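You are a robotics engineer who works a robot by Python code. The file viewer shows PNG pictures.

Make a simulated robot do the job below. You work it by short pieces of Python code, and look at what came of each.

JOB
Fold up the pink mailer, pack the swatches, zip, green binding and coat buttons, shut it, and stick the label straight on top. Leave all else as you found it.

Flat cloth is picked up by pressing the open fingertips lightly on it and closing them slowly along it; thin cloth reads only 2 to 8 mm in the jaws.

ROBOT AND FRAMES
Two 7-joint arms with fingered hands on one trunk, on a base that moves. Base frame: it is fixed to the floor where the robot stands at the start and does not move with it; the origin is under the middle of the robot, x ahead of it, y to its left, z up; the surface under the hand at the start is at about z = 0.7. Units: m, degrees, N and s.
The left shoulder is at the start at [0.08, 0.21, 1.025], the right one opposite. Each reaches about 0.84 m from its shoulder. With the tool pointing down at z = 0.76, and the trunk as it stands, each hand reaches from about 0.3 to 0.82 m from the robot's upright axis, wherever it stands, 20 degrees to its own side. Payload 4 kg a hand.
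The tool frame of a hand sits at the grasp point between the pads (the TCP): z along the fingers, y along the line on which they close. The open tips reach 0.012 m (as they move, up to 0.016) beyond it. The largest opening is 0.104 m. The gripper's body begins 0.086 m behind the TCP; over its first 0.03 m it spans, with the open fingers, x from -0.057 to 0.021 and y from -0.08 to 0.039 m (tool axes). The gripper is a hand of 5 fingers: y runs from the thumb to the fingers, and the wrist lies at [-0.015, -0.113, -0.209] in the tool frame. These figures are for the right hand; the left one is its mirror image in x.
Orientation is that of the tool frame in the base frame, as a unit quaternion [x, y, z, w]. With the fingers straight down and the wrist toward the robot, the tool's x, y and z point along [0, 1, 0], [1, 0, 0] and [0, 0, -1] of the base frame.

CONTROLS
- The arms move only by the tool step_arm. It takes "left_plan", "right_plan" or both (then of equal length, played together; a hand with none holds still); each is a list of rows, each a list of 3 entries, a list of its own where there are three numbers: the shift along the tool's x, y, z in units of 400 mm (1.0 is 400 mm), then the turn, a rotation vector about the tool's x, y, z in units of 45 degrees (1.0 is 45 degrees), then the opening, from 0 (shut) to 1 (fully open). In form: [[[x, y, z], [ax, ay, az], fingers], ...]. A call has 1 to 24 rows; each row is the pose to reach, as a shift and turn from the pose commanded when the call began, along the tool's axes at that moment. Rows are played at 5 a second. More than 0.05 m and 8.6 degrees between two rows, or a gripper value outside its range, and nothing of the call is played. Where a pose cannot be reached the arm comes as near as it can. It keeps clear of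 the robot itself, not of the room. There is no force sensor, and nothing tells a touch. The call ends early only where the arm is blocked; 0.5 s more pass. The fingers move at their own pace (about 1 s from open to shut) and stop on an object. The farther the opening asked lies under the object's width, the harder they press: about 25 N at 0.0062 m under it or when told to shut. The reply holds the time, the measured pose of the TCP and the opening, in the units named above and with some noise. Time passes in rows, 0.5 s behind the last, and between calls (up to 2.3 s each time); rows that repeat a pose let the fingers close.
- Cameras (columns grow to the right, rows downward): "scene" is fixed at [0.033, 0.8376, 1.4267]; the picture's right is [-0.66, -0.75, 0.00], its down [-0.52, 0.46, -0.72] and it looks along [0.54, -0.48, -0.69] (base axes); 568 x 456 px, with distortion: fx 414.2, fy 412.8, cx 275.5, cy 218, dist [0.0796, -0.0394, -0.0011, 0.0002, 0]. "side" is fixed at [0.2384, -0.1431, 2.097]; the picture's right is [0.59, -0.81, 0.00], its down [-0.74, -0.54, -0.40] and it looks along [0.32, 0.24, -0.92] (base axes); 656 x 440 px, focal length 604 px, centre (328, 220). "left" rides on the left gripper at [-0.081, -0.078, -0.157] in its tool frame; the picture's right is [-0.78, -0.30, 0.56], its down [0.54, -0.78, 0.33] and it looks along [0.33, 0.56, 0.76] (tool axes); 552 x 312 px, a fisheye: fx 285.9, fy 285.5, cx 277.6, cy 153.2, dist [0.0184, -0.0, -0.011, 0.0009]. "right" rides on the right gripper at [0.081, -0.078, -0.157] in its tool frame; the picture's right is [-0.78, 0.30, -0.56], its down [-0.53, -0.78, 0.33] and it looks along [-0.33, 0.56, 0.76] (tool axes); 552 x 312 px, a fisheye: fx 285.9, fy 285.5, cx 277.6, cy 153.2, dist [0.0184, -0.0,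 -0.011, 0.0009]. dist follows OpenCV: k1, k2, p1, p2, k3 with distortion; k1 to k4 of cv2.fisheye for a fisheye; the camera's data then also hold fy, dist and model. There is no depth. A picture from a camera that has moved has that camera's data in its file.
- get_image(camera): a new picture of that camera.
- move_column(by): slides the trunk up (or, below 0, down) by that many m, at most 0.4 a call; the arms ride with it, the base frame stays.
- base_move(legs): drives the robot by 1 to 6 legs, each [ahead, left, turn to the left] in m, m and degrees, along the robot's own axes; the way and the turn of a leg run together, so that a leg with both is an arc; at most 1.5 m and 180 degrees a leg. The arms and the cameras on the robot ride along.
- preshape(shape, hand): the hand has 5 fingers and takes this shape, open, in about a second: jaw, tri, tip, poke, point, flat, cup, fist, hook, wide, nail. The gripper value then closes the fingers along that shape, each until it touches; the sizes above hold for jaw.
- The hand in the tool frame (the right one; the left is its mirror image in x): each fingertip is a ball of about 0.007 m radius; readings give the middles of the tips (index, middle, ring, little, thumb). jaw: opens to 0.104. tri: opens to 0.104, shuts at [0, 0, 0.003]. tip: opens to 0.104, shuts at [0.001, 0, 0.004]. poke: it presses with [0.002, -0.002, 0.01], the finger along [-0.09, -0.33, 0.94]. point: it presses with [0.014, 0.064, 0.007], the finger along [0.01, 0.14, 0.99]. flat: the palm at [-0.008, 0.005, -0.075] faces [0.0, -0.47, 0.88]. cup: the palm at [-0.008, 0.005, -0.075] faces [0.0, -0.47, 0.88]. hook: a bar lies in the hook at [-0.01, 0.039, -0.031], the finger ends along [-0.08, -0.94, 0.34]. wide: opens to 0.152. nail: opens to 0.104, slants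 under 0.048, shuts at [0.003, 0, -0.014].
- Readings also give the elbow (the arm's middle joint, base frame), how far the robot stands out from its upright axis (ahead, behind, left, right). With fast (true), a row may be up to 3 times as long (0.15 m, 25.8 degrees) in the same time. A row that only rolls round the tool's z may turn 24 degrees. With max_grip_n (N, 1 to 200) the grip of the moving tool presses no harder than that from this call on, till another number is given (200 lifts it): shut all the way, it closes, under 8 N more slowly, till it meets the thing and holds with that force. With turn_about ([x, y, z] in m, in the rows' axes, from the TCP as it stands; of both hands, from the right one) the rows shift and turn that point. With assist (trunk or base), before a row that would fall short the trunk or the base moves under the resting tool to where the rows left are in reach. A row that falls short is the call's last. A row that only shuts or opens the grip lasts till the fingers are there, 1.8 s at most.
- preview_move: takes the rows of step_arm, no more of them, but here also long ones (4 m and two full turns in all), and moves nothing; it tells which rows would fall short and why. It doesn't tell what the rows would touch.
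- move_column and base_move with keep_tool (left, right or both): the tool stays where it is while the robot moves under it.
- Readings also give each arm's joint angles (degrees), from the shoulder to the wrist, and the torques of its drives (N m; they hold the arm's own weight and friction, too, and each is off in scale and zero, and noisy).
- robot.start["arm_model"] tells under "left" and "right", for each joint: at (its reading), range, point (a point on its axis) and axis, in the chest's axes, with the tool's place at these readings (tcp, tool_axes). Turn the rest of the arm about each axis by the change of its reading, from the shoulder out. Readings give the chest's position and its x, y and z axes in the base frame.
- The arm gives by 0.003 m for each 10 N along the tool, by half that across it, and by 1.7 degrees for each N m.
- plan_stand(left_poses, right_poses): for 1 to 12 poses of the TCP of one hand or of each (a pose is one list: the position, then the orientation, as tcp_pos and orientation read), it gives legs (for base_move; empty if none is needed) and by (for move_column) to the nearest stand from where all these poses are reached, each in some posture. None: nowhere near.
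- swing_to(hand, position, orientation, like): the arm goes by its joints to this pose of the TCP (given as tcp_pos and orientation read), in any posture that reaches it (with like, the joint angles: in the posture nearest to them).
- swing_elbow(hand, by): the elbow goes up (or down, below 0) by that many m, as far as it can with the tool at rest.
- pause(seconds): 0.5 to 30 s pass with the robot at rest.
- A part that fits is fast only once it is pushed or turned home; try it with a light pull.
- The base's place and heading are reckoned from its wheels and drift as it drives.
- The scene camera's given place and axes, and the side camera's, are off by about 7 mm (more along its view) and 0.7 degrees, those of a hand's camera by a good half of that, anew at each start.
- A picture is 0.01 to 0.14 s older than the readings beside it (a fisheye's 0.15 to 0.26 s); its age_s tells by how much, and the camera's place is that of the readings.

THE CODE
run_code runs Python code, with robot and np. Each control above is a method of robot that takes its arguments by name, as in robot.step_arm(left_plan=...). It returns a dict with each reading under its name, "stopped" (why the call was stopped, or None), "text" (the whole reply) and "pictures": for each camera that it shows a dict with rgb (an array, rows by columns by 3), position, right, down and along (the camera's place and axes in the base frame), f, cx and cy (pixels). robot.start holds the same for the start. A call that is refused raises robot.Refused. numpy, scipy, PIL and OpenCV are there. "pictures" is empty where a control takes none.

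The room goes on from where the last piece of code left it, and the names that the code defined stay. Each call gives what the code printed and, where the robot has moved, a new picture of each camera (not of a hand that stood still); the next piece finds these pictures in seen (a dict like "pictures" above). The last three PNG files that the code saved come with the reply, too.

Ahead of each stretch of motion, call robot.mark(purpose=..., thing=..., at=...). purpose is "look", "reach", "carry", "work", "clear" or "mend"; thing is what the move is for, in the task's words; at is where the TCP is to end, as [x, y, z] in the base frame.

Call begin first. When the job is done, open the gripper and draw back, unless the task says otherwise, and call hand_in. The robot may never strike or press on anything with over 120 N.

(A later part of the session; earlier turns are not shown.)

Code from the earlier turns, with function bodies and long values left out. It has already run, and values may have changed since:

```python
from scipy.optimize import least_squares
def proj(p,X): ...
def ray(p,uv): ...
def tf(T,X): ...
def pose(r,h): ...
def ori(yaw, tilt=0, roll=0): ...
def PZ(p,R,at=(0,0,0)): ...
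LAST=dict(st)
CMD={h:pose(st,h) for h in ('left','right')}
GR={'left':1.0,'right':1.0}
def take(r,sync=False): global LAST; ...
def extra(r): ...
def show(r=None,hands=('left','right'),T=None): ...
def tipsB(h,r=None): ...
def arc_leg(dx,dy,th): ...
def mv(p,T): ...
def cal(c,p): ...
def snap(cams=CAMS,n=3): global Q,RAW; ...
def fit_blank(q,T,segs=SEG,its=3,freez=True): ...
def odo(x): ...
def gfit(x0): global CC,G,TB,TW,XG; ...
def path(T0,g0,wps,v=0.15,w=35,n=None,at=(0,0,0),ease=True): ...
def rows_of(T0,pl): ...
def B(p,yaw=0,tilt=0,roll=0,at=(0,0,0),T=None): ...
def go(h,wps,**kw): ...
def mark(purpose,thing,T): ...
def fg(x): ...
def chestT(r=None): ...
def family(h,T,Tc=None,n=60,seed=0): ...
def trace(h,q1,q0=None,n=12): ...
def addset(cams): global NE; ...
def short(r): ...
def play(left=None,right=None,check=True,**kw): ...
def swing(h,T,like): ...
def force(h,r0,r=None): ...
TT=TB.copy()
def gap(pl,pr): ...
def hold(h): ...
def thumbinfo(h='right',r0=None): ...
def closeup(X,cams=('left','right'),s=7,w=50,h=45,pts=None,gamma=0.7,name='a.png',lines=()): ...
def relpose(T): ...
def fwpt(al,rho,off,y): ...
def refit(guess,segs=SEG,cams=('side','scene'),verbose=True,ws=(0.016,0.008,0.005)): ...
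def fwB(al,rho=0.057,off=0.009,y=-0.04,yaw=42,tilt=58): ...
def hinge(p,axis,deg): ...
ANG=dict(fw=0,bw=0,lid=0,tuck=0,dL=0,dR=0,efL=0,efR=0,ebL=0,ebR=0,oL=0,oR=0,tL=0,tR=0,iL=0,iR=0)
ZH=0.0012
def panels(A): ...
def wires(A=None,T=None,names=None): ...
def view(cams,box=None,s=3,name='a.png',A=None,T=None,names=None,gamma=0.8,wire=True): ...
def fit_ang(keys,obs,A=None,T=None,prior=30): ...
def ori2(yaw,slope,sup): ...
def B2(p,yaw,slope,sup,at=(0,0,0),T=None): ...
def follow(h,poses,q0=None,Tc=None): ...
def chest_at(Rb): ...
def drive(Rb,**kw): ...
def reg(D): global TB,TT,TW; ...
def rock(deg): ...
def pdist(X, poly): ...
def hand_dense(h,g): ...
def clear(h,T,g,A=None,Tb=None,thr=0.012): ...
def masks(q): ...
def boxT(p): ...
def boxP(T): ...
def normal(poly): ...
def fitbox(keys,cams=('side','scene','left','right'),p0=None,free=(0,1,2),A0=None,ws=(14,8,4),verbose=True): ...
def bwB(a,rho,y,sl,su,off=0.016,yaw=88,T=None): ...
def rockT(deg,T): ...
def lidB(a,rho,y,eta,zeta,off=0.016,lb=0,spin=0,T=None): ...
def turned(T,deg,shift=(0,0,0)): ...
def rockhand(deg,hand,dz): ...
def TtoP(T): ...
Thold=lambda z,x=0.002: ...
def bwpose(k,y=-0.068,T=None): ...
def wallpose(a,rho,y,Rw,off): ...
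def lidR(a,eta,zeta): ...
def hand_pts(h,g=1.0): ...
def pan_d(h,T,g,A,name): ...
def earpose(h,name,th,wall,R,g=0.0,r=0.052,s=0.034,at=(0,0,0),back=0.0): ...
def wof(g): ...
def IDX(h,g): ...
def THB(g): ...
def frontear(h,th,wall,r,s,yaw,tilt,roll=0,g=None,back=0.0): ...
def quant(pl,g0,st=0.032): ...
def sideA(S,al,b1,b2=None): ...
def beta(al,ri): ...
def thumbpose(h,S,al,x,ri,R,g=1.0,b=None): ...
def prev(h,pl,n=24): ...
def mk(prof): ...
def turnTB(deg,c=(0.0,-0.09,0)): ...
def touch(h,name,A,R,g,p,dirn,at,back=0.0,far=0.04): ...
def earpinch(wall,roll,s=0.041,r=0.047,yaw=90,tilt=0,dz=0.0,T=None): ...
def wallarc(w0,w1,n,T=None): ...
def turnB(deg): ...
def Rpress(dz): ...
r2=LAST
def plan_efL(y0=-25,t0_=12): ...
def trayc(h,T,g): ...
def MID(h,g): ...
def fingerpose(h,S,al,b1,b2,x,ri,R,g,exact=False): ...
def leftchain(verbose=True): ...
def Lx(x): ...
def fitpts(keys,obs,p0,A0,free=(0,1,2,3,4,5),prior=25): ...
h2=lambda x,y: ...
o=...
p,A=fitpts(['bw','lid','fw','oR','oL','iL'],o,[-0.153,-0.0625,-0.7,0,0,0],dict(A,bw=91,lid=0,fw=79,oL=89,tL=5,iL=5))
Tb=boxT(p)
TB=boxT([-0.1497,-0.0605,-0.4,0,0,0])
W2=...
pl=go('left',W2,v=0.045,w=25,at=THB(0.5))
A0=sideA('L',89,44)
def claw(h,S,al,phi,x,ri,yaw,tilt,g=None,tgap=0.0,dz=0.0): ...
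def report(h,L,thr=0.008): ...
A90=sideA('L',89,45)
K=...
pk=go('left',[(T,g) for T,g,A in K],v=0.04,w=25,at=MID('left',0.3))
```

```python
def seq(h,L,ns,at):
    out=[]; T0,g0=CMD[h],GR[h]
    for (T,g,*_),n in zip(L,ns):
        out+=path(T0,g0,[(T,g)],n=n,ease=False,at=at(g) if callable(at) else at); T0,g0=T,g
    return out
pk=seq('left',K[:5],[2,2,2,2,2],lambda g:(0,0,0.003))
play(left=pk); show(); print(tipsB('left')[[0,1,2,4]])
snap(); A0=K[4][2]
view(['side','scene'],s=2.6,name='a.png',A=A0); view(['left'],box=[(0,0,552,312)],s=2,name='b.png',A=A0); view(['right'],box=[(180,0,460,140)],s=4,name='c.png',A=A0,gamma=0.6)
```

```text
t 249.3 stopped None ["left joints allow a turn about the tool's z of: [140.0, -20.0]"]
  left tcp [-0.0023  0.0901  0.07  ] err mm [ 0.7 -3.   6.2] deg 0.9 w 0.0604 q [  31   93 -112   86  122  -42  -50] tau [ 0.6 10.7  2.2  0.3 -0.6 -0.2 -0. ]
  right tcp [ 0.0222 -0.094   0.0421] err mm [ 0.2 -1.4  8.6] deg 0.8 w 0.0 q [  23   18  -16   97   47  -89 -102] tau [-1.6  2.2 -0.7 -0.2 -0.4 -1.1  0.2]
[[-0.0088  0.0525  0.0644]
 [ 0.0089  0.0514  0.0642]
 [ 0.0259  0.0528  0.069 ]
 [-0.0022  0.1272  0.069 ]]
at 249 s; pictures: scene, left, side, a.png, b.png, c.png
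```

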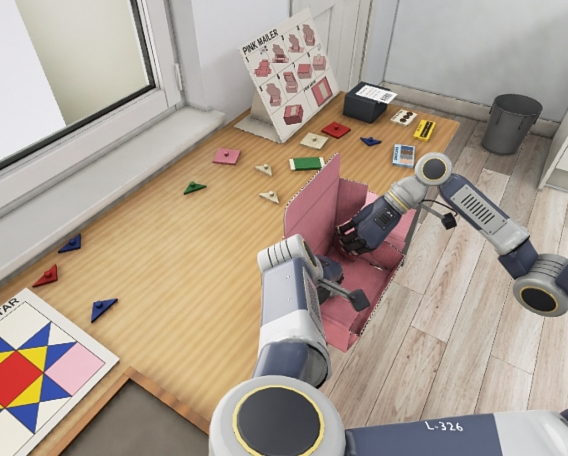

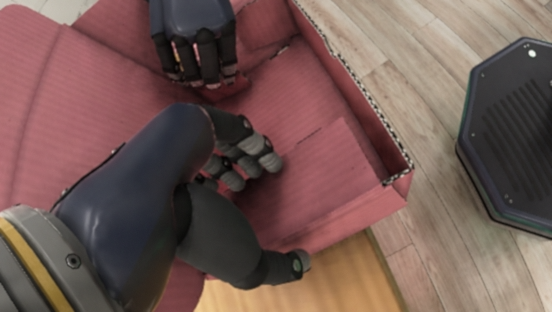

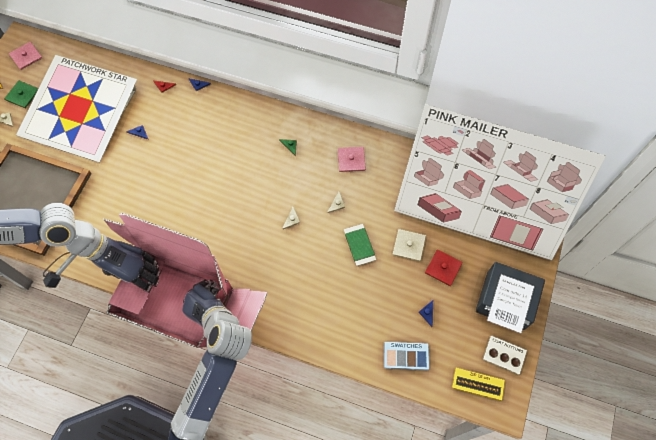

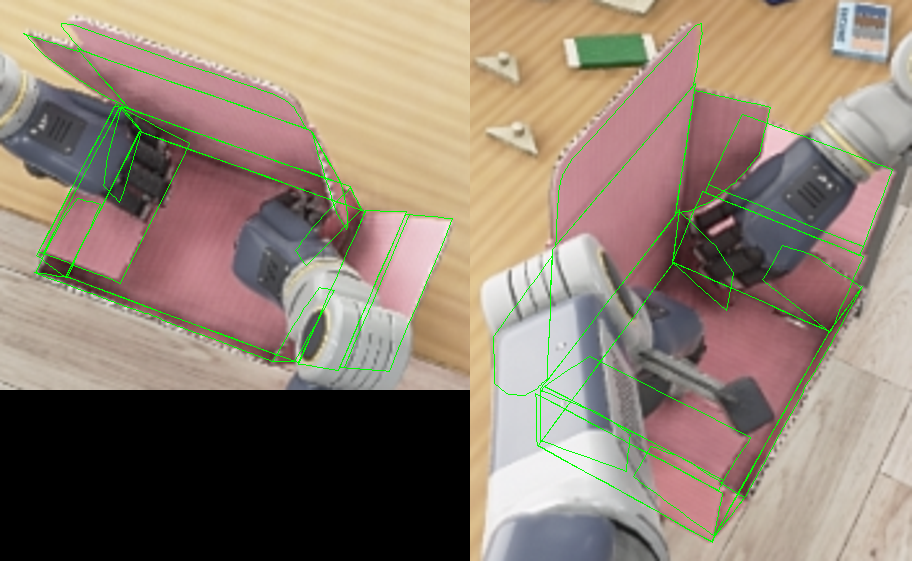

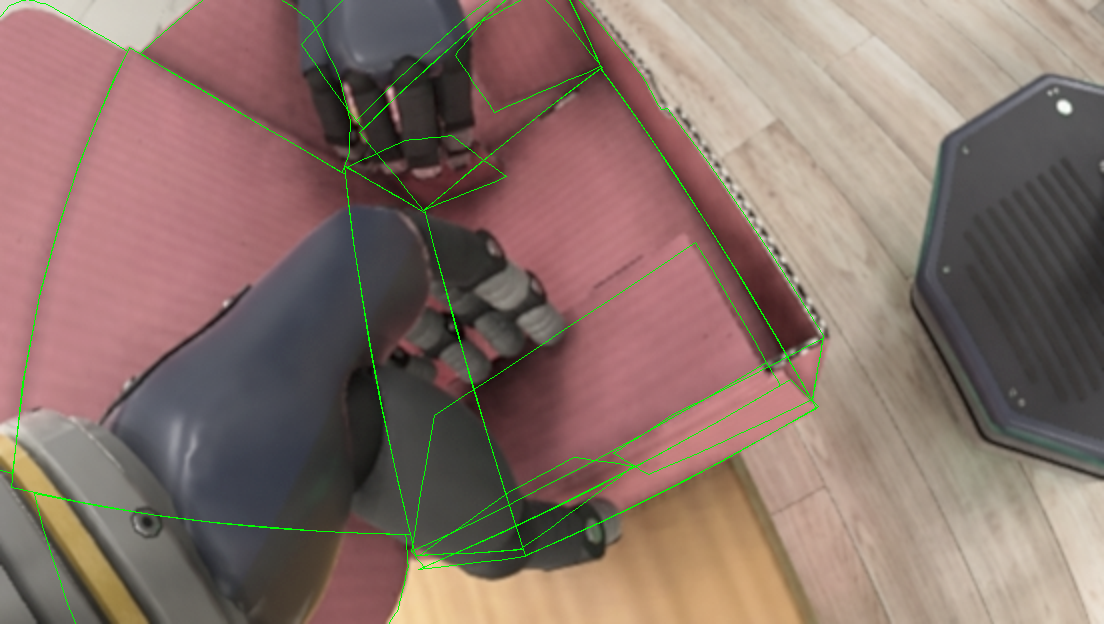

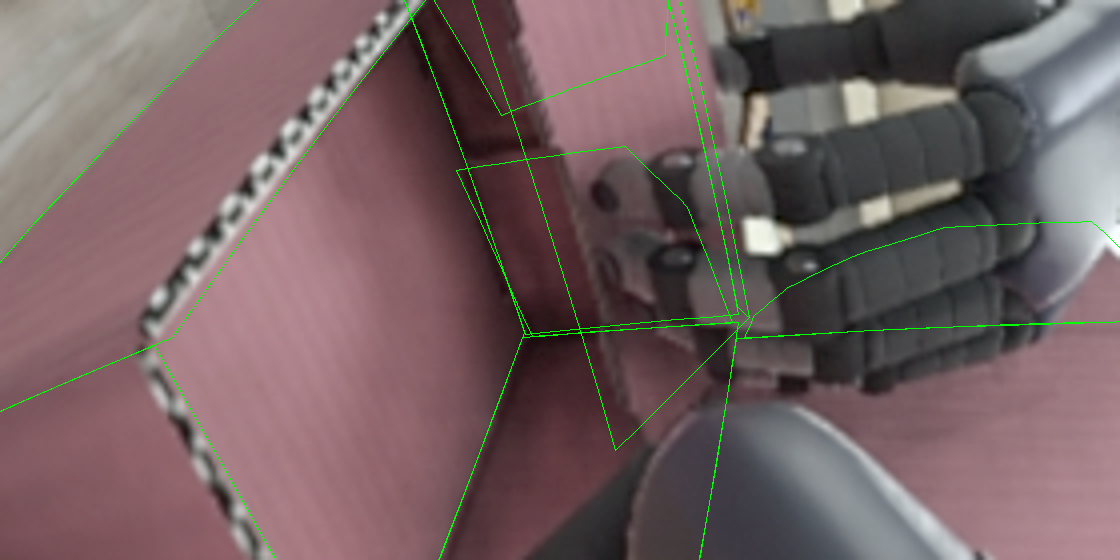

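```python
r3=LAST
K2=[claw('left','L',89,130,0.0,0.053,-90,-1,tgap=0.001),claw('left','L',90,146,0.0,0.053,-90,0)]
report('left',K2)
pk=seq('left',K2,[3,4],lambda g:(0,0,0.003))
play(left=quant(pk,GR['left'])); show(); print(tipsB('left')[[0,1,2,4]],force('left',r3))
snap(); A0=K2[-1][2]
view(['side','scene'],s=2.6,name='a.png',A=A0); view(['left'],box=[(0,0,552,312)],s=2,name='b.png',A=A0); view(['right'],box=[(180,0,460,140)],s=4,name='c.png',A=A0,gamma=0.6)
```

```text
g 0.47 thumb [-0.003  0.127  0.051] fing [0.    0.064 0.048] {'oL': (1, '4'), 'tL': (3, '4-5'), 'iL': (0, '1')} 0.081
g 0.37 thumb [-0.003  0.125  0.036] fing [0.    0.072 0.035] {'efL': (7, '4'), 'oL': (0, '4'), 'tL': (7, '5'), 'iL': (0, '1')} 0.086
t 251.0 stopped None ["left joints allow a turn about the tool's z of: [130.0, -20.0]"]
  left tcp [-0.002   0.0942  0.0635] err mm [ 1.  -3.9 25.4] deg 2.5 w 0.0505 q [  34   88 -110   85  122  -41  -55] tau [ -0.6   1.6 -11.5  -1.6  -3.8  -2.   -0.4]
  right tcp [ 0.0228 -0.0934  0.0417] err mm [ 0.8 -0.7  8.2] deg 0.9 w 0.0 q [  23   19  -16   96   47  -88 -102] tau [-2.   2.  -1.1  0.4  0.2 -1.8  0.4]
[[-0.0081  0.0578  0.0617]
 [ 0.0091  0.0552  0.061 ]
 [ 0.0262  0.0624  0.0644]
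 [-0.0021  0.1218  0.0609]] [  2.4  -2.9 -41.7]
at 251 s; pictures: scene, left, side, a.png, b.png, c.png
```

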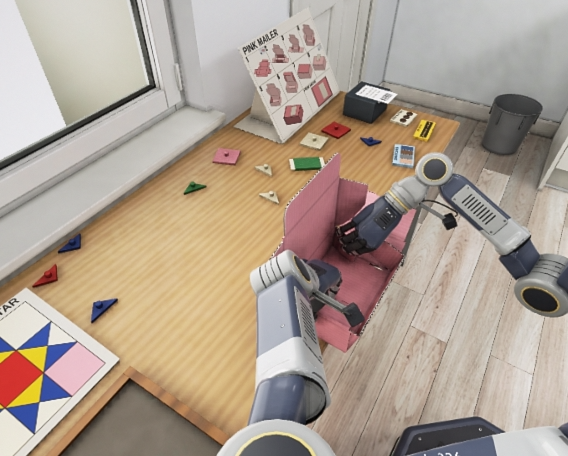

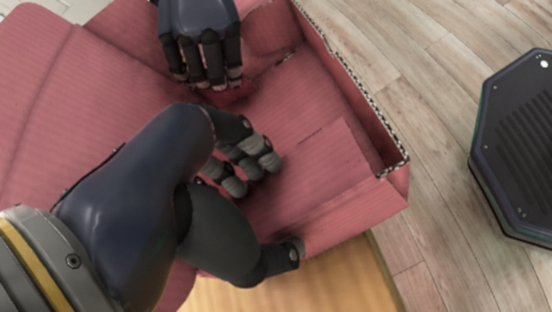

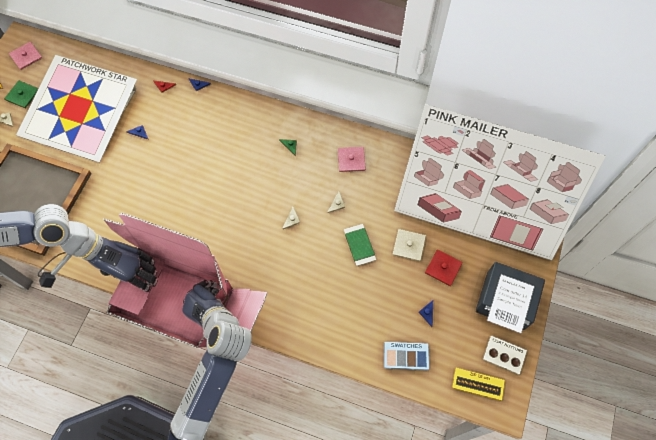

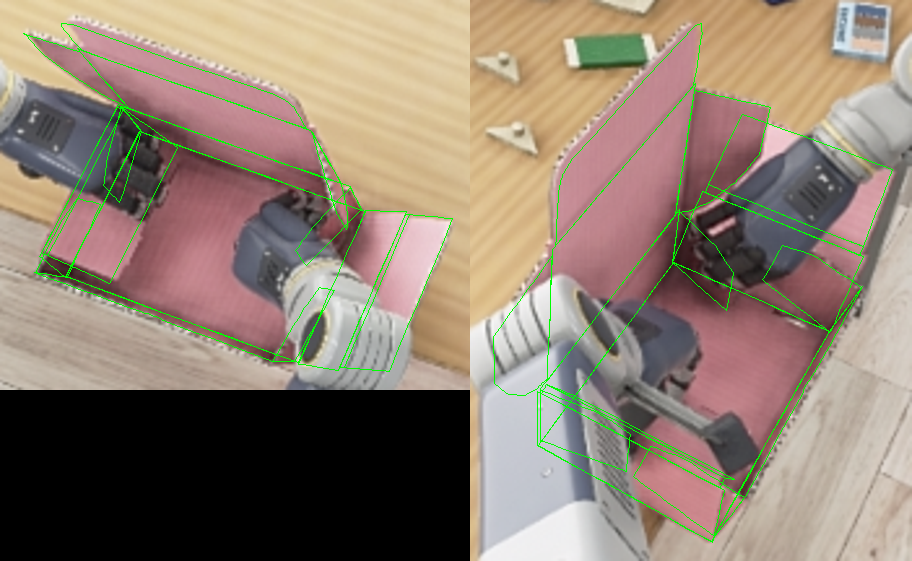

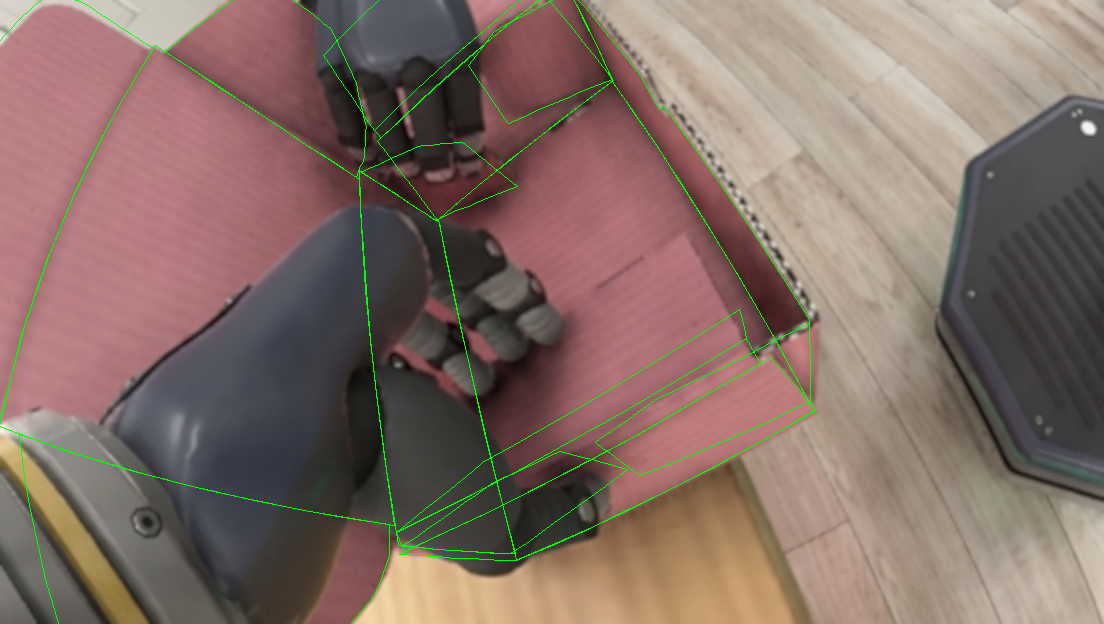

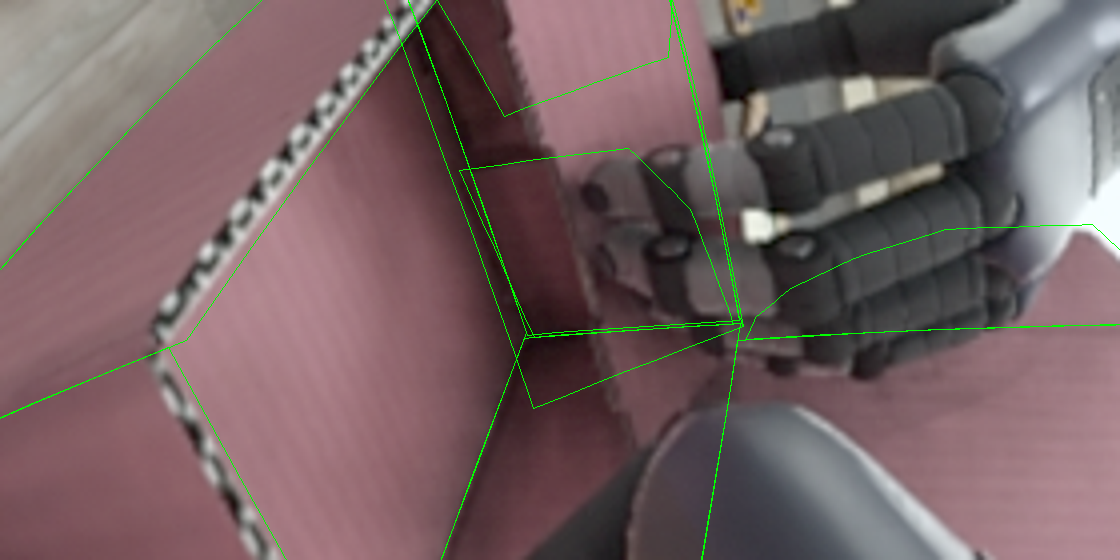

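```python
def RNG(h,g): return np.array([0.028*(1 if h=='left' else -1),wof(g),0.0])
def thumb_on_front(p,R,ref,wall,h='left',off=0.0):
    A=dict(ANG,fw=wall); W=panels(A)['fw'][0]; w0=tf(W,[-0.1,0,ZH]); n=-W[:3,2]; gs=np.linspace(0,1,201)
    d=[(p+R@(THB(x)-ref(h,x))-w0)@n-0.009-off for x in gs]; return float(np.interp(0,d,gs))
def onwall(S,al,phi,x,ri):
    sy=1 if S=='L' else -1; A=sideA(S,al,phi/2); M=panels(A)['i'+S][0]; return tf(M,[x,sy*(0.194+ri),ZH])-M[:3,2]*0.0085,A
h='left'; J=[]
T,g,A=claw('left','L',89,104,0.0,0.058,-88,-5,0.52); J.append((T,g,A))
pi_,A=onwall('L',89,90,-0.008,0.058)
for yaw,tilt,roll,g in [(-75,-5,0,0.62),(-52,0,-4,0.85),(-26,6,-7,0.95),(-24,18,-7,0.9)]: J.append((B(pi_,yaw,tilt,roll,at=IDX(h,g)),g,A))
R=ori(-24,18,-7); g=thumb_on_front(pi_,R,IDX,89); J.append((B(pi_,-24,18,-7,at=IDX(h,g)),g,dict(A,fw=89)))
J2=[]
for phi,ri,x,tilt,roll in [(108,0.036,0.006,13,-10),(124,0.044,0.006,8,-10),(140,0.050,0.006,4,-10)]:
    pr_,A=onwall('L',89,phi,x,ri); R=ori(-24,tilt,roll); g=thumb_on_front(pr_,R,RNG,89); J2.append((TB@PZ(pr_,R,RNG(h,g)),g,dict(A,fw=89)))
J3=[(B(pr_,yaw,tilt,roll,at=RNG(h,g)),g,dict(A,fw=86)) for yaw,tilt,roll,g in [(-30,2,-8,0.98),(-52,0,-5,1.0),(-74,0,-2,0.7)]]+[claw('left','L',90,146,-0.015,0.053,-90,0)]
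report('left',J+J2+J3)
print(prev('left',[(a,b) for a,b,c in J+J2+J3])); follow('left',[k[0] for k in J+J2+J3])
```

```text
g 0.52 thumb [-0.005  0.121  0.079] fing [-0.     0.053  0.072] {'oL': (-1, '4'), 'tL': (-1, '4'), 'iL': (-1, '1')} 0.076
g 0.62 thumb [-0.023  0.132  0.095] fing [0.001 0.056 0.086] {'iL': (-1, '1')} 0.089
g 0.85 thumb [-0.067  0.139  0.087] fing [-0.001  0.059  0.085] {'iL': (-2, '1')} 0.094
g 0.95 thumb [-0.108  0.108  0.075] fing [-0.004  0.062  0.085] {'iL': (-3, '1')} 0.094
g 0.90 thumb [-0.102  0.098  0.054] fing [-0.004  0.062  0.085] {'fw': (4, '4-5'), 'iL': (-3, '1')} 0.094
g 0.71 thumb [-0.084  0.091  0.06 ] fing [-0.004  0.062  0.085] {'fw': (0, '4'), 'iL': (-3, '1')} 0.094
g 0.70 thumb [-0.084  0.08   0.057] fing [-0.004  0.051  0.075] {'fw': (-1, '4'), 'iL': (0, '2')} 0.082
g 0.69 thumb [-0.084  0.076  0.05 ] fing [-0.004  0.046  0.059] {'fw': (-1, '4-5'), 'iL': (0, '2')} 0.078
g 0.68 thumb [-0.084  0.079  0.039] fing [-0.004  0.047  0.043] {'fw': (-2, '5'), 'ebL': (5, '3-9'), 'iL': (-3, '3')} 0.083
g 0.98 thumb [-0.109  0.104  0.04 ] fing [-0.007  0.049  0.042] {'ebL': (6, '3-9'), 'tL': (7, '9'), 'iL': (-1, '3')} 0.086
g 1.00 thumb [-0.089  0.147  0.043] fing [-0.014  0.055  0.041] {'iL': (0, '2')} 0.097
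g 0.70 thumb [-0.045  0.147  0.041] fing [-0.018  0.064  0.04 ] {'iL': (0, '2')} 0.092
g 0.37 thumb [-0.018  0.125  0.036] fing [-0.015  0.072  0.035] {'efL': (5, '4'), 'oL': (0, '4'), 'tL': (7, '5'), 'iL': (0, '1')} 0.087
every row is in reach
[  28.   95. -112.   85.  121.  -43.  -44.] 0.0001 elbow [0.33 0.37 0.04]
[  30.  103. -117.   93.  118.  -32.  -25.] 0.0000 elbow [0.32 0.37 0.08]
[  16.  123. -147.  107.  117.    4.   14.] 0.0035 elbow [0.31 0.28 0.18]
[   1.  124. -147.  124.  164.   37.  -15.] 0.1768 elbow [0.32 0.22 0.18]
[  11.  107. -146.  123.  164.   61.  -32.] 0.1008 elbow [0.35 0.27 0.1 ]
[   9.  109. -147.  122.  164.   59.  -29.] 0.1085 elbow [0.35 0.26 0.12]
[   4.  114. -147.  120.  164.   50.  -21.] 0.1385 elbow [0.34 0.24 0.14]
[  -0.  117. -147.  118.  164.   43.  -17.] 0.1739 elbow [0.34 0.22 0.15]
[  -2.  118. -147.  116.  164.   37.  -14.] 0.1904 elbow [0.33 0.21 0.16]
[  -0.  120. -147.  117.  164.   31.  -16.] 0.1650 elbow [0.33 0.22 0.16]
[  17.  114. -147.  107.  158.    9.  -32.] 0.0062 elbow [0.33 0.3  0.14]
[  29.  103. -131.   96.  140.  -15.  -46.] 0.0000 elbow [0.32 0.36 0.08]
[  30.   94. -122.   86.  136.  -33.  -62.] 0.0000 elbow [0.33 0.37 0.03]
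at 251 s; pictures: scene, side
```

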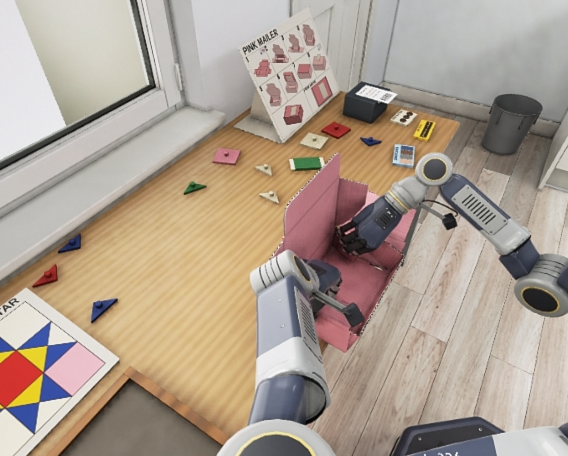

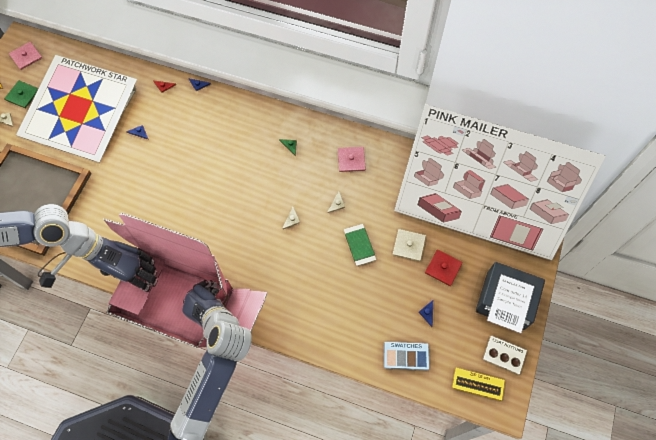

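```python
J=[claw('left','L',89,104,0.0,0.058,-88,-4,0.6)]
pi_,A=onwall('L',89,90,-0.008,0.058)
for yaw,tilt,roll,g in [(-75,-5,2,0.68),(-52,0,5,0.86),(-27,6,8,0.95),(-24,18,8,0.9)]: J.append((B(pi_,yaw,tilt,roll,at=IDX(h,g)),g,A))
R=ori(-24,18,8); g=thumb_on_front(pi_,R,IDX,89); J.append((B(pi_,-24,18,8,at=IDX(h,g)),g,dict(A,fw=89)))
report('left',J)
pj=seq('left',J[:5],[2,3,4,5,3],lambda g:IDX('left',g)); print(prev('left',pj))
mark('mend','front wall of the pink mailer, pushed upright so that its ear clears the fold',J[-1][0])
play(left=pj); show(); print(tipsB('left')[[0,1,2,4]])
snap(); A0=sideA('L',89,45)
view(['side','scene'],s=2.6,name='a.png',A=A0); view(['left'],box=[(0,0,552,312)],s=2,name='b.png',A=A0); view(['right'],box=[(180,0,460,140)],s=4,name='c.png',A=A0,gamma=0.6)
```

```text
g 0.60 thumb [-0.006  0.13   0.079] fing [-0.     0.053  0.072] {'oL': (5, '4'), 'tL': (5, '4'), 'iL': (-1, '1')} 0.079
g 0.68 thumb [-0.025  0.138  0.095] fing [0.001 0.056 0.086] {'iL': (0, '1')} 0.091
g 0.86 thumb [-0.068  0.14   0.088] fing [-0.001  0.059  0.087] {'iL': (0, '0')} 0.094
g 0.95 thumb [-0.106  0.112  0.077] fing [-0.004  0.062  0.087] {'fw': (7, '4'), 'iL': (0, '0')} 0.094
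g 0.90 thumb [-0.098  0.106  0.055] fing [-0.004  0.062  0.087] {'fw': (2, '4-5'), 'efL': (4, '4-5'), 'iL': (0, '0')} 0.094
g 0.74 thumb [-0.084  0.098  0.06 ] fing [-0.004  0.062  0.087] {'fw': (-1, '4'), 'efL': (7, '4'), 'iL': (0, '0')} 0.094
every row is in reach
t 256.3 stopped None ["left joints allow a turn about the tool's z of: [60.0, -60.0]"]
  left tcp [-0.0517  0.082   0.0732] err mm [ 0.6 -0.2 -0.6] deg 0.2 w 0.0908 q [  31   70 -116  122    3  -79   84] tau [-0.   8.7  4.   3.3 -1.1 -0.1  0.1]
  right tcp [ 0.0231 -0.0934  0.0414] err mm [ 1.1 -0.8  7.9] deg 0.6 w 0.0 q [  23   19  -17   97   48  -89 -101] tau [-1.4  2.1 -0.7 -0.3 -0.3 -1.   0.2]
[[-0.0027  0.0496  0.0894]
 [-0.0007  0.0691  0.0878]
 [ 0.0061  0.0837  0.0941]
 [-0.0977  0.1056  0.0536]]
at 256 s; pictures: scene, left, side, a.png, b.png, c.png
```

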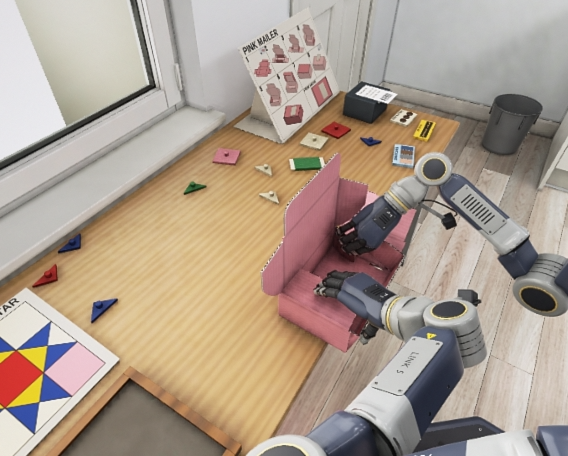

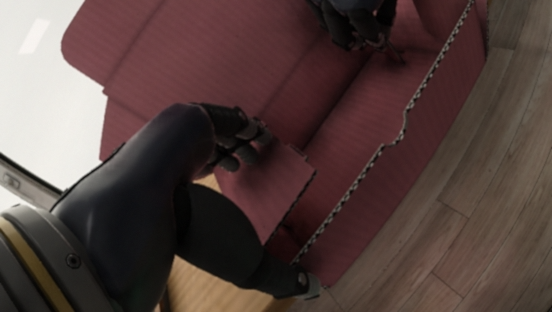

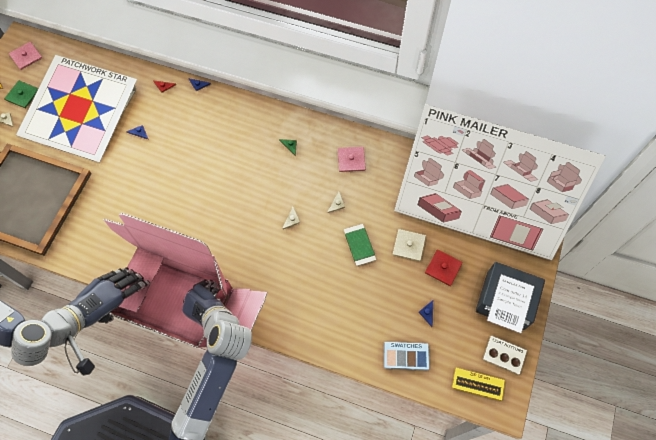

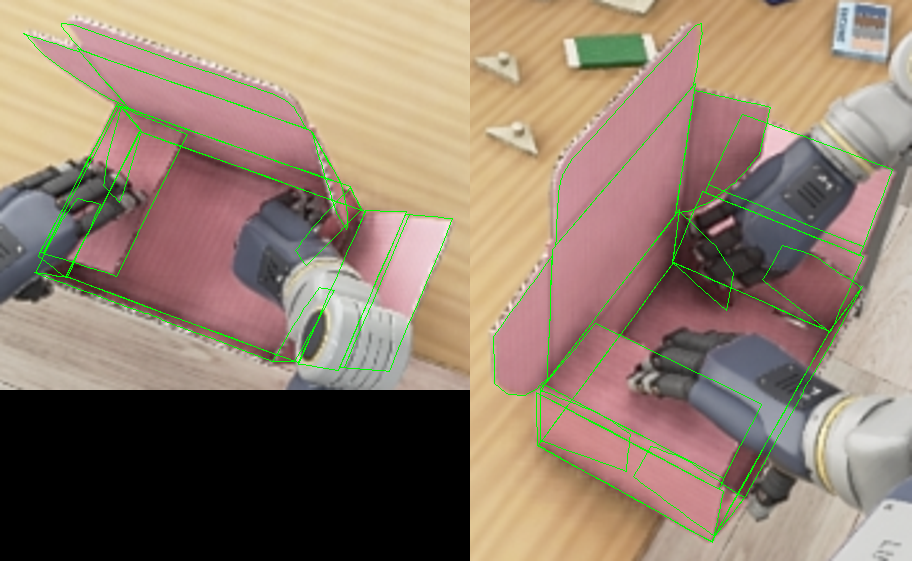

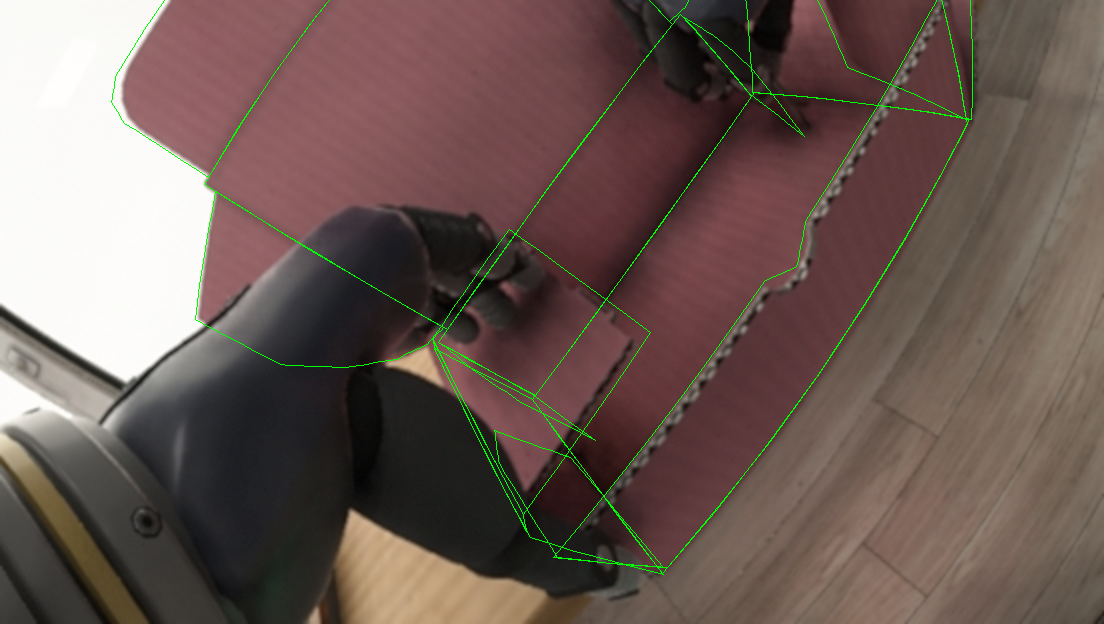

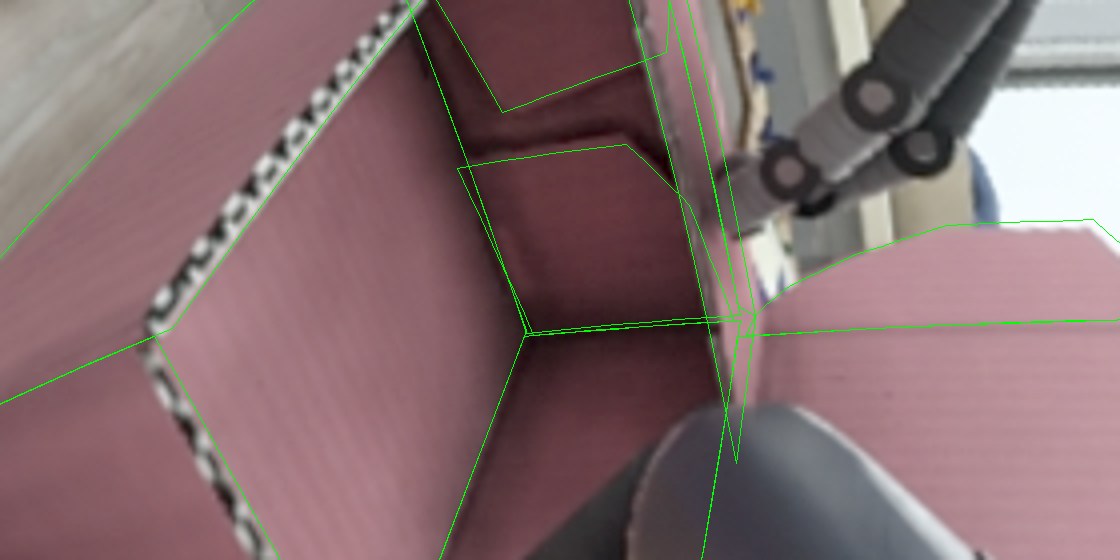

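```python
J2=[]
for phi,ri,x,tilt,roll in [(93,0.034,0.006,18,8),(108,0.040,0.006,14,10),(124,0.046,0.006,9,11),(140,0.050,0.006,5,14)]:
    pr_,A=onwall('L',89,phi,x,ri); R=ori(-24,tilt,roll); g=thumb_on_front(pr_,R,RNG,90); J2.append((TB@PZ(pr_,R,RNG(h,g)),g,dict(A,fw=90)))
report('left',J2)
r3=LAST
pj=seq('left',J2[:3],[4,3,3],lambda g:RNG('left',g))
play(left=quant(pj,GR['left'])); show(); print(tipsB('left')[[0,1,2,4]],force('left',r3))
snap(); A0=J2[2][2]
view(['side','scene'],s=2.6,name='a.png',A=A0); view(['left'],box=[(0,0,552,312)],s=2,name='b.png',A=A0); view(['right'],box=[(180,0,460,140)],s=4,name='c.png',A=A0,gamma=0.6)
```

```text
g 0.74 thumb [-0.083  0.091  0.05 ] fing [-0.003  0.055  0.077] {'fw': (0, '4'), 'iL': (-6, '0')} 0.086
g 0.72 thumb [-0.083  0.084  0.044] fing [-0.003  0.048  0.065] {'fw': (0, '4'), 'iL': (-2, '1')} 0.08
g 0.70 thumb [-0.083  0.08   0.037] fing [-0.003  0.045  0.049] {'fw': (0, '4'), 'iL': (0, '2')} 0.074
g 0.69 thumb [-0.083  0.083  0.026] fing [-0.003  0.049  0.033] {'fw': (0, '4'), 'iL': (0, '2')} 0.074
t 258.8 stopped None ["left joints allow a turn about the tool's z of: [60.0, -100.0]"]
  left tcp [-0.0436  0.0615  0.0451] err mm [ 0.3  0.8 -0.2] deg 0.2 w 0.0747 q [  21   69 -109  112   15  -81   79] tau [ 0.2  9.6  4.8  3.2 -1.1  0.   0.1]
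  right tcp [ 0.0229 -0.0935  0.0423] err mm [ 0.9 -0.9  8.8] deg 0.7 w 0.0 q [  23   19  -17   97   47  -89 -101] tau [-1.9  1.2 -1.1 -0.1 -0.1 -1.2  0.2]
[[-0.0072  0.0375  0.0468]
 [ 0.0007  0.053   0.0504]
 [ 0.0078  0.0656  0.0576]
 [-0.0824  0.0807  0.035 ]] [ 0.2 -0.1  0.8]
at 259 s; pictures: scene, left, side, a.png, b.png, c.png
```

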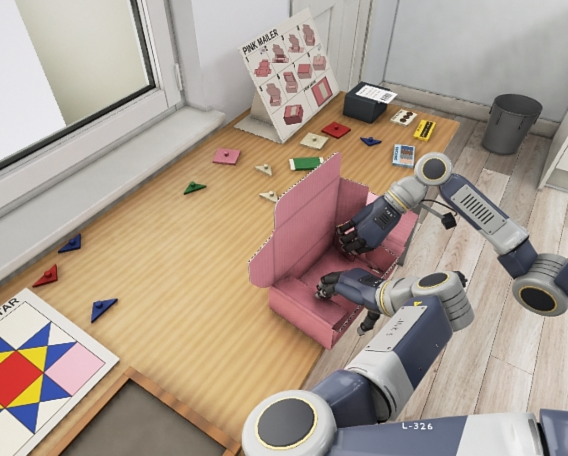

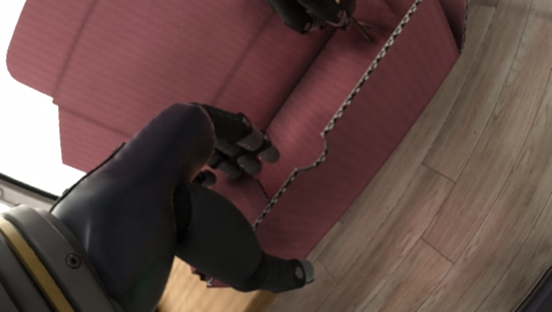

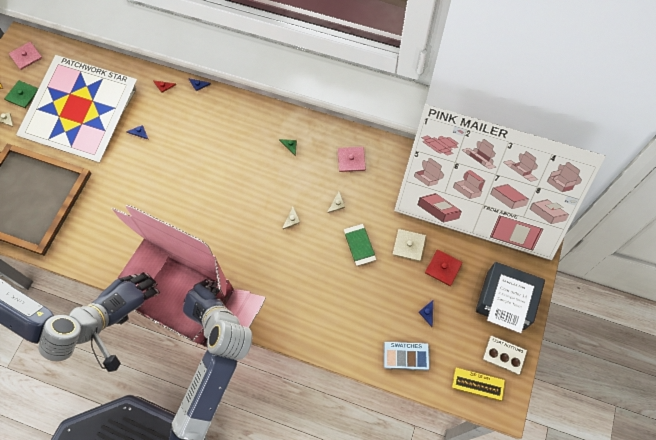

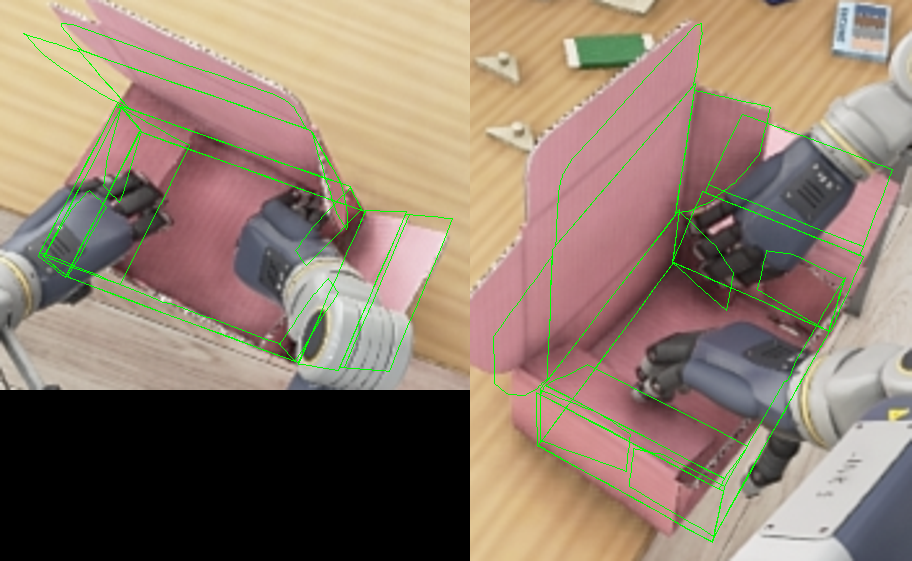

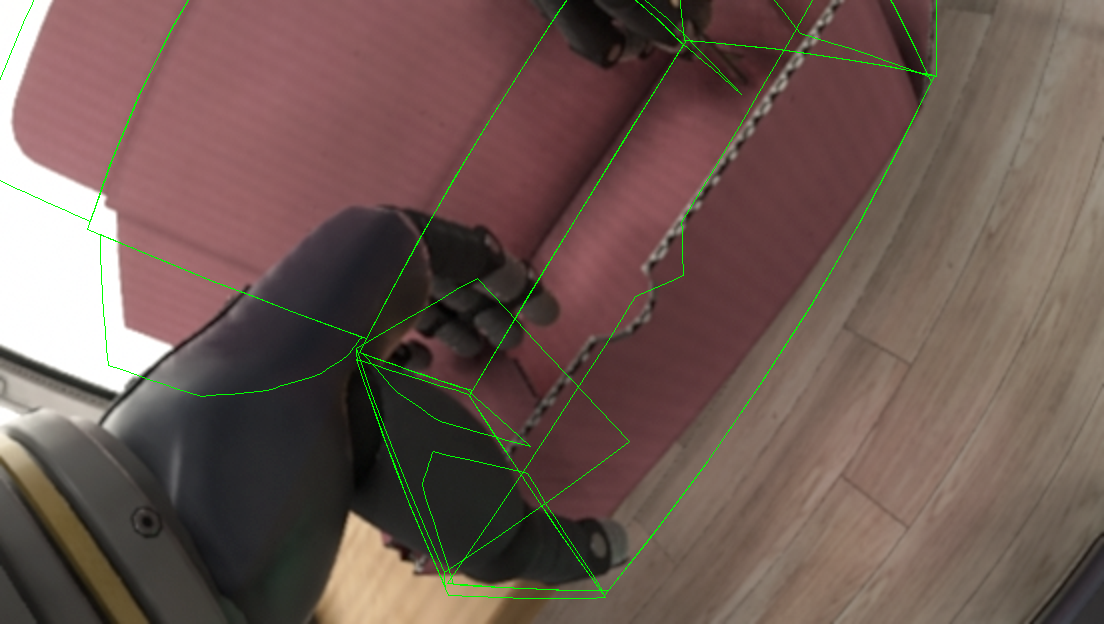

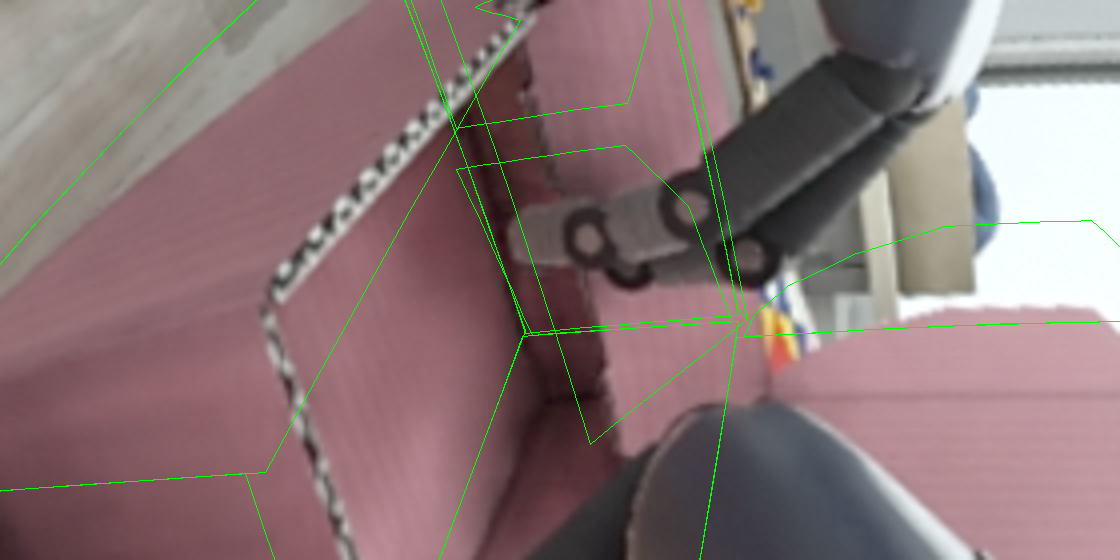

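```python
Pv=tuple(tf(np.linalg.inv(TB),CMD['right'][:3,3])*[1,1,0])
A0=dict(sideA('L',85,60),fw=82,bw=90.5,lid=0,dL=-2)
p,A=fitbox(['bw','fw','oR'],A0=A0,p0=boxP(turnB(-7)))
Tb=boxT(p)
view(['side','scene'],s=2.9,name='a.png',A=A,T=Tb); view(['left'],box=[(0,0,552,312)],s=2,name='b.png',A=A,T=Tb); view(['right'],box=[(0,0,552,312)],s=2,name='c.png',A=A,gamma=0.6,T=Tb)
```

```text
pose [-0.1387 -0.0555 -7.1909  0.      0.      0.    ] {'bw': (89.2, 23), 'fw': (71.4, 25), 'oR': (46.0, 22)} n {'side': 136, 'scene': 161, 'left': 73, 'right': 98} med 0.57
at 259 s; pictures: a.png, b.png, c.png
```

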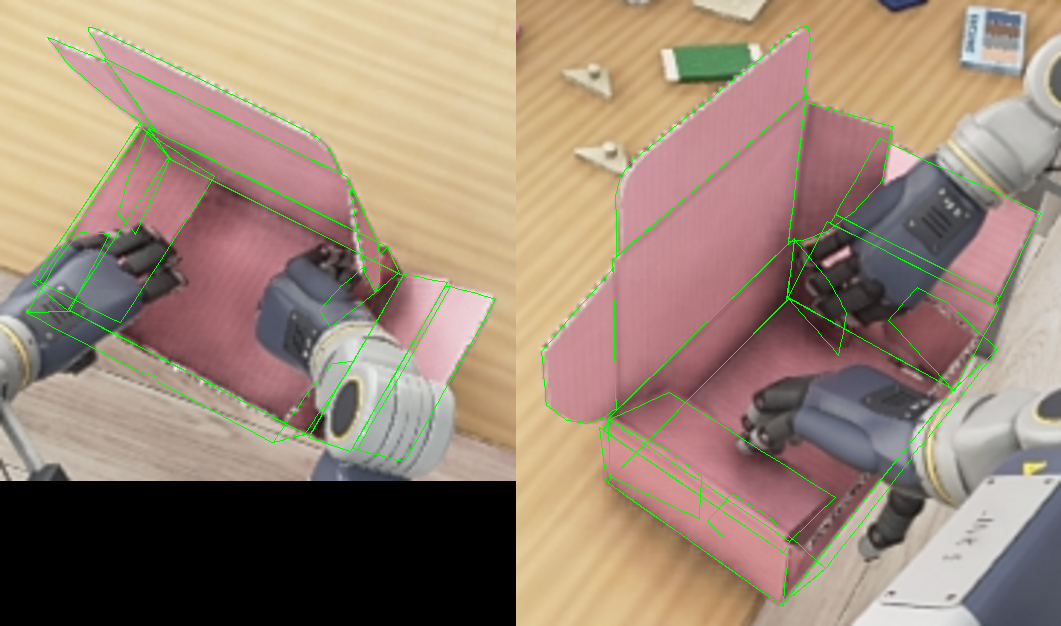

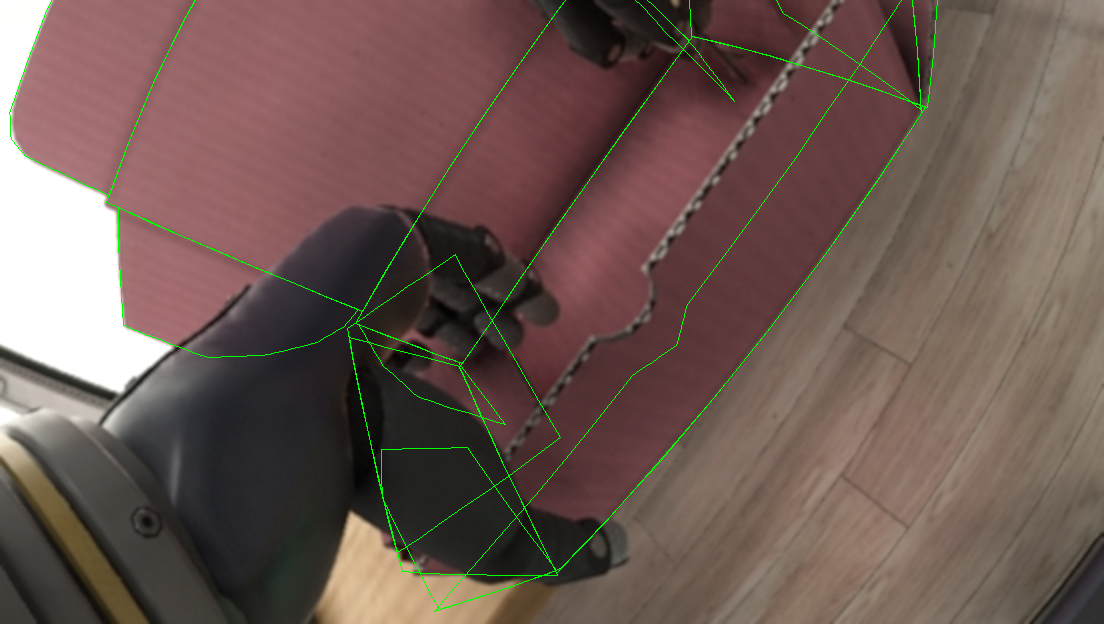

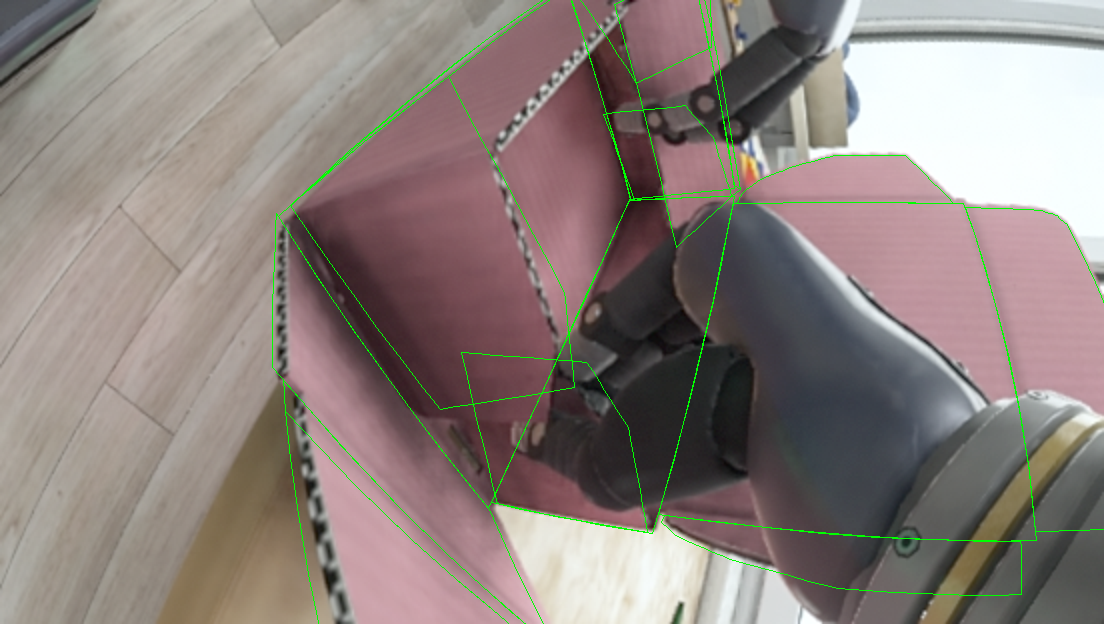

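```python
TB=boxT(p); ANG.update(bw=90,lid=0,dL=-2,oR=46)
o=[('left','fw',4,5,h2(550,402)),('left','fw',4,None,h2(593,340)),('left','fw',2,None,h2(646,268)),('right','fw',1,None,h2(497,152))]
print(fit_ang(['fw'],[(a,b,c,d,np.array(e)) for a,b,c,d,e in o],dict(ANG,fw=87)))
print(tipsB('left'))
Ti=np.linalg.inv(pose(LAST,'left')); q=Q['left']; c0=tf(Ti,q['position'])
def rayT(uv):
    d=ray(q,np.array(uv,float)); d=d[1] if isinstance(d,tuple) else d; return Ti[:3,:3]@np.ravel(d)
for a,b in [((400,385),(360,505)),((450,402),(400,548)),((490,435),(450,575)),((525,495),(500,585)),((565,518),(560,585)),((600,522),(600,580))]:
    ra,rb=rayT(h2(*a)),rayT(h2(*b)); m=(ra+rb); m/=np.linalg.norm(m); t=-(c0[0]-0.002)/m[0]; cen=c0+m*t; rad=t*np.linalg.norm(ra-rb)/2
    print(cen.round(3),round(rad,4))
# wall top edge in the tool frame
W=panels(dict(ANG,fw=87))['fw'][1]; print(tf(Ti@TB,np.linspace(W[4],W[5],6)).round(3))
```

```text
{'fw': np.float64(84.2)} [-2.7  0.5 -2.6 -0.9 -0.3  2.3 -4.4]
{'fw': np.float64(84.22826161369318)}
[[-0.0218  0.0301  0.0468]
 [-0.0159  0.0464  0.0504]
 [-0.0103  0.0597  0.0576]
 [-0.0089  0.0734  0.073 ]
 [-0.1017  0.0641  0.035 ]]
[ 0.002 -0.023 -0.08 ] 0.0138
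[ 0.002 -0.029 -0.068] 0.0177
[ 0.002 -0.035 -0.055] 0.0177
[ 0.002 -0.044 -0.042] 0.012
[ 0.002 -0.047 -0.02 ] 0.0096
[ 0.002 -0.048  0.001] 0.0092
[[-0.036  0.001 -0.036]
 [-0.017 -0.006 -0.034]
 [ 0.002 -0.012 -0.031]
 [ 0.022 -0.019 -0.028]
 [ 0.041 -0.025 -0.026]
 [ 0.06  -0.032 -0.023]]
at 259 s; pictures: none, as the robot has not moved
```

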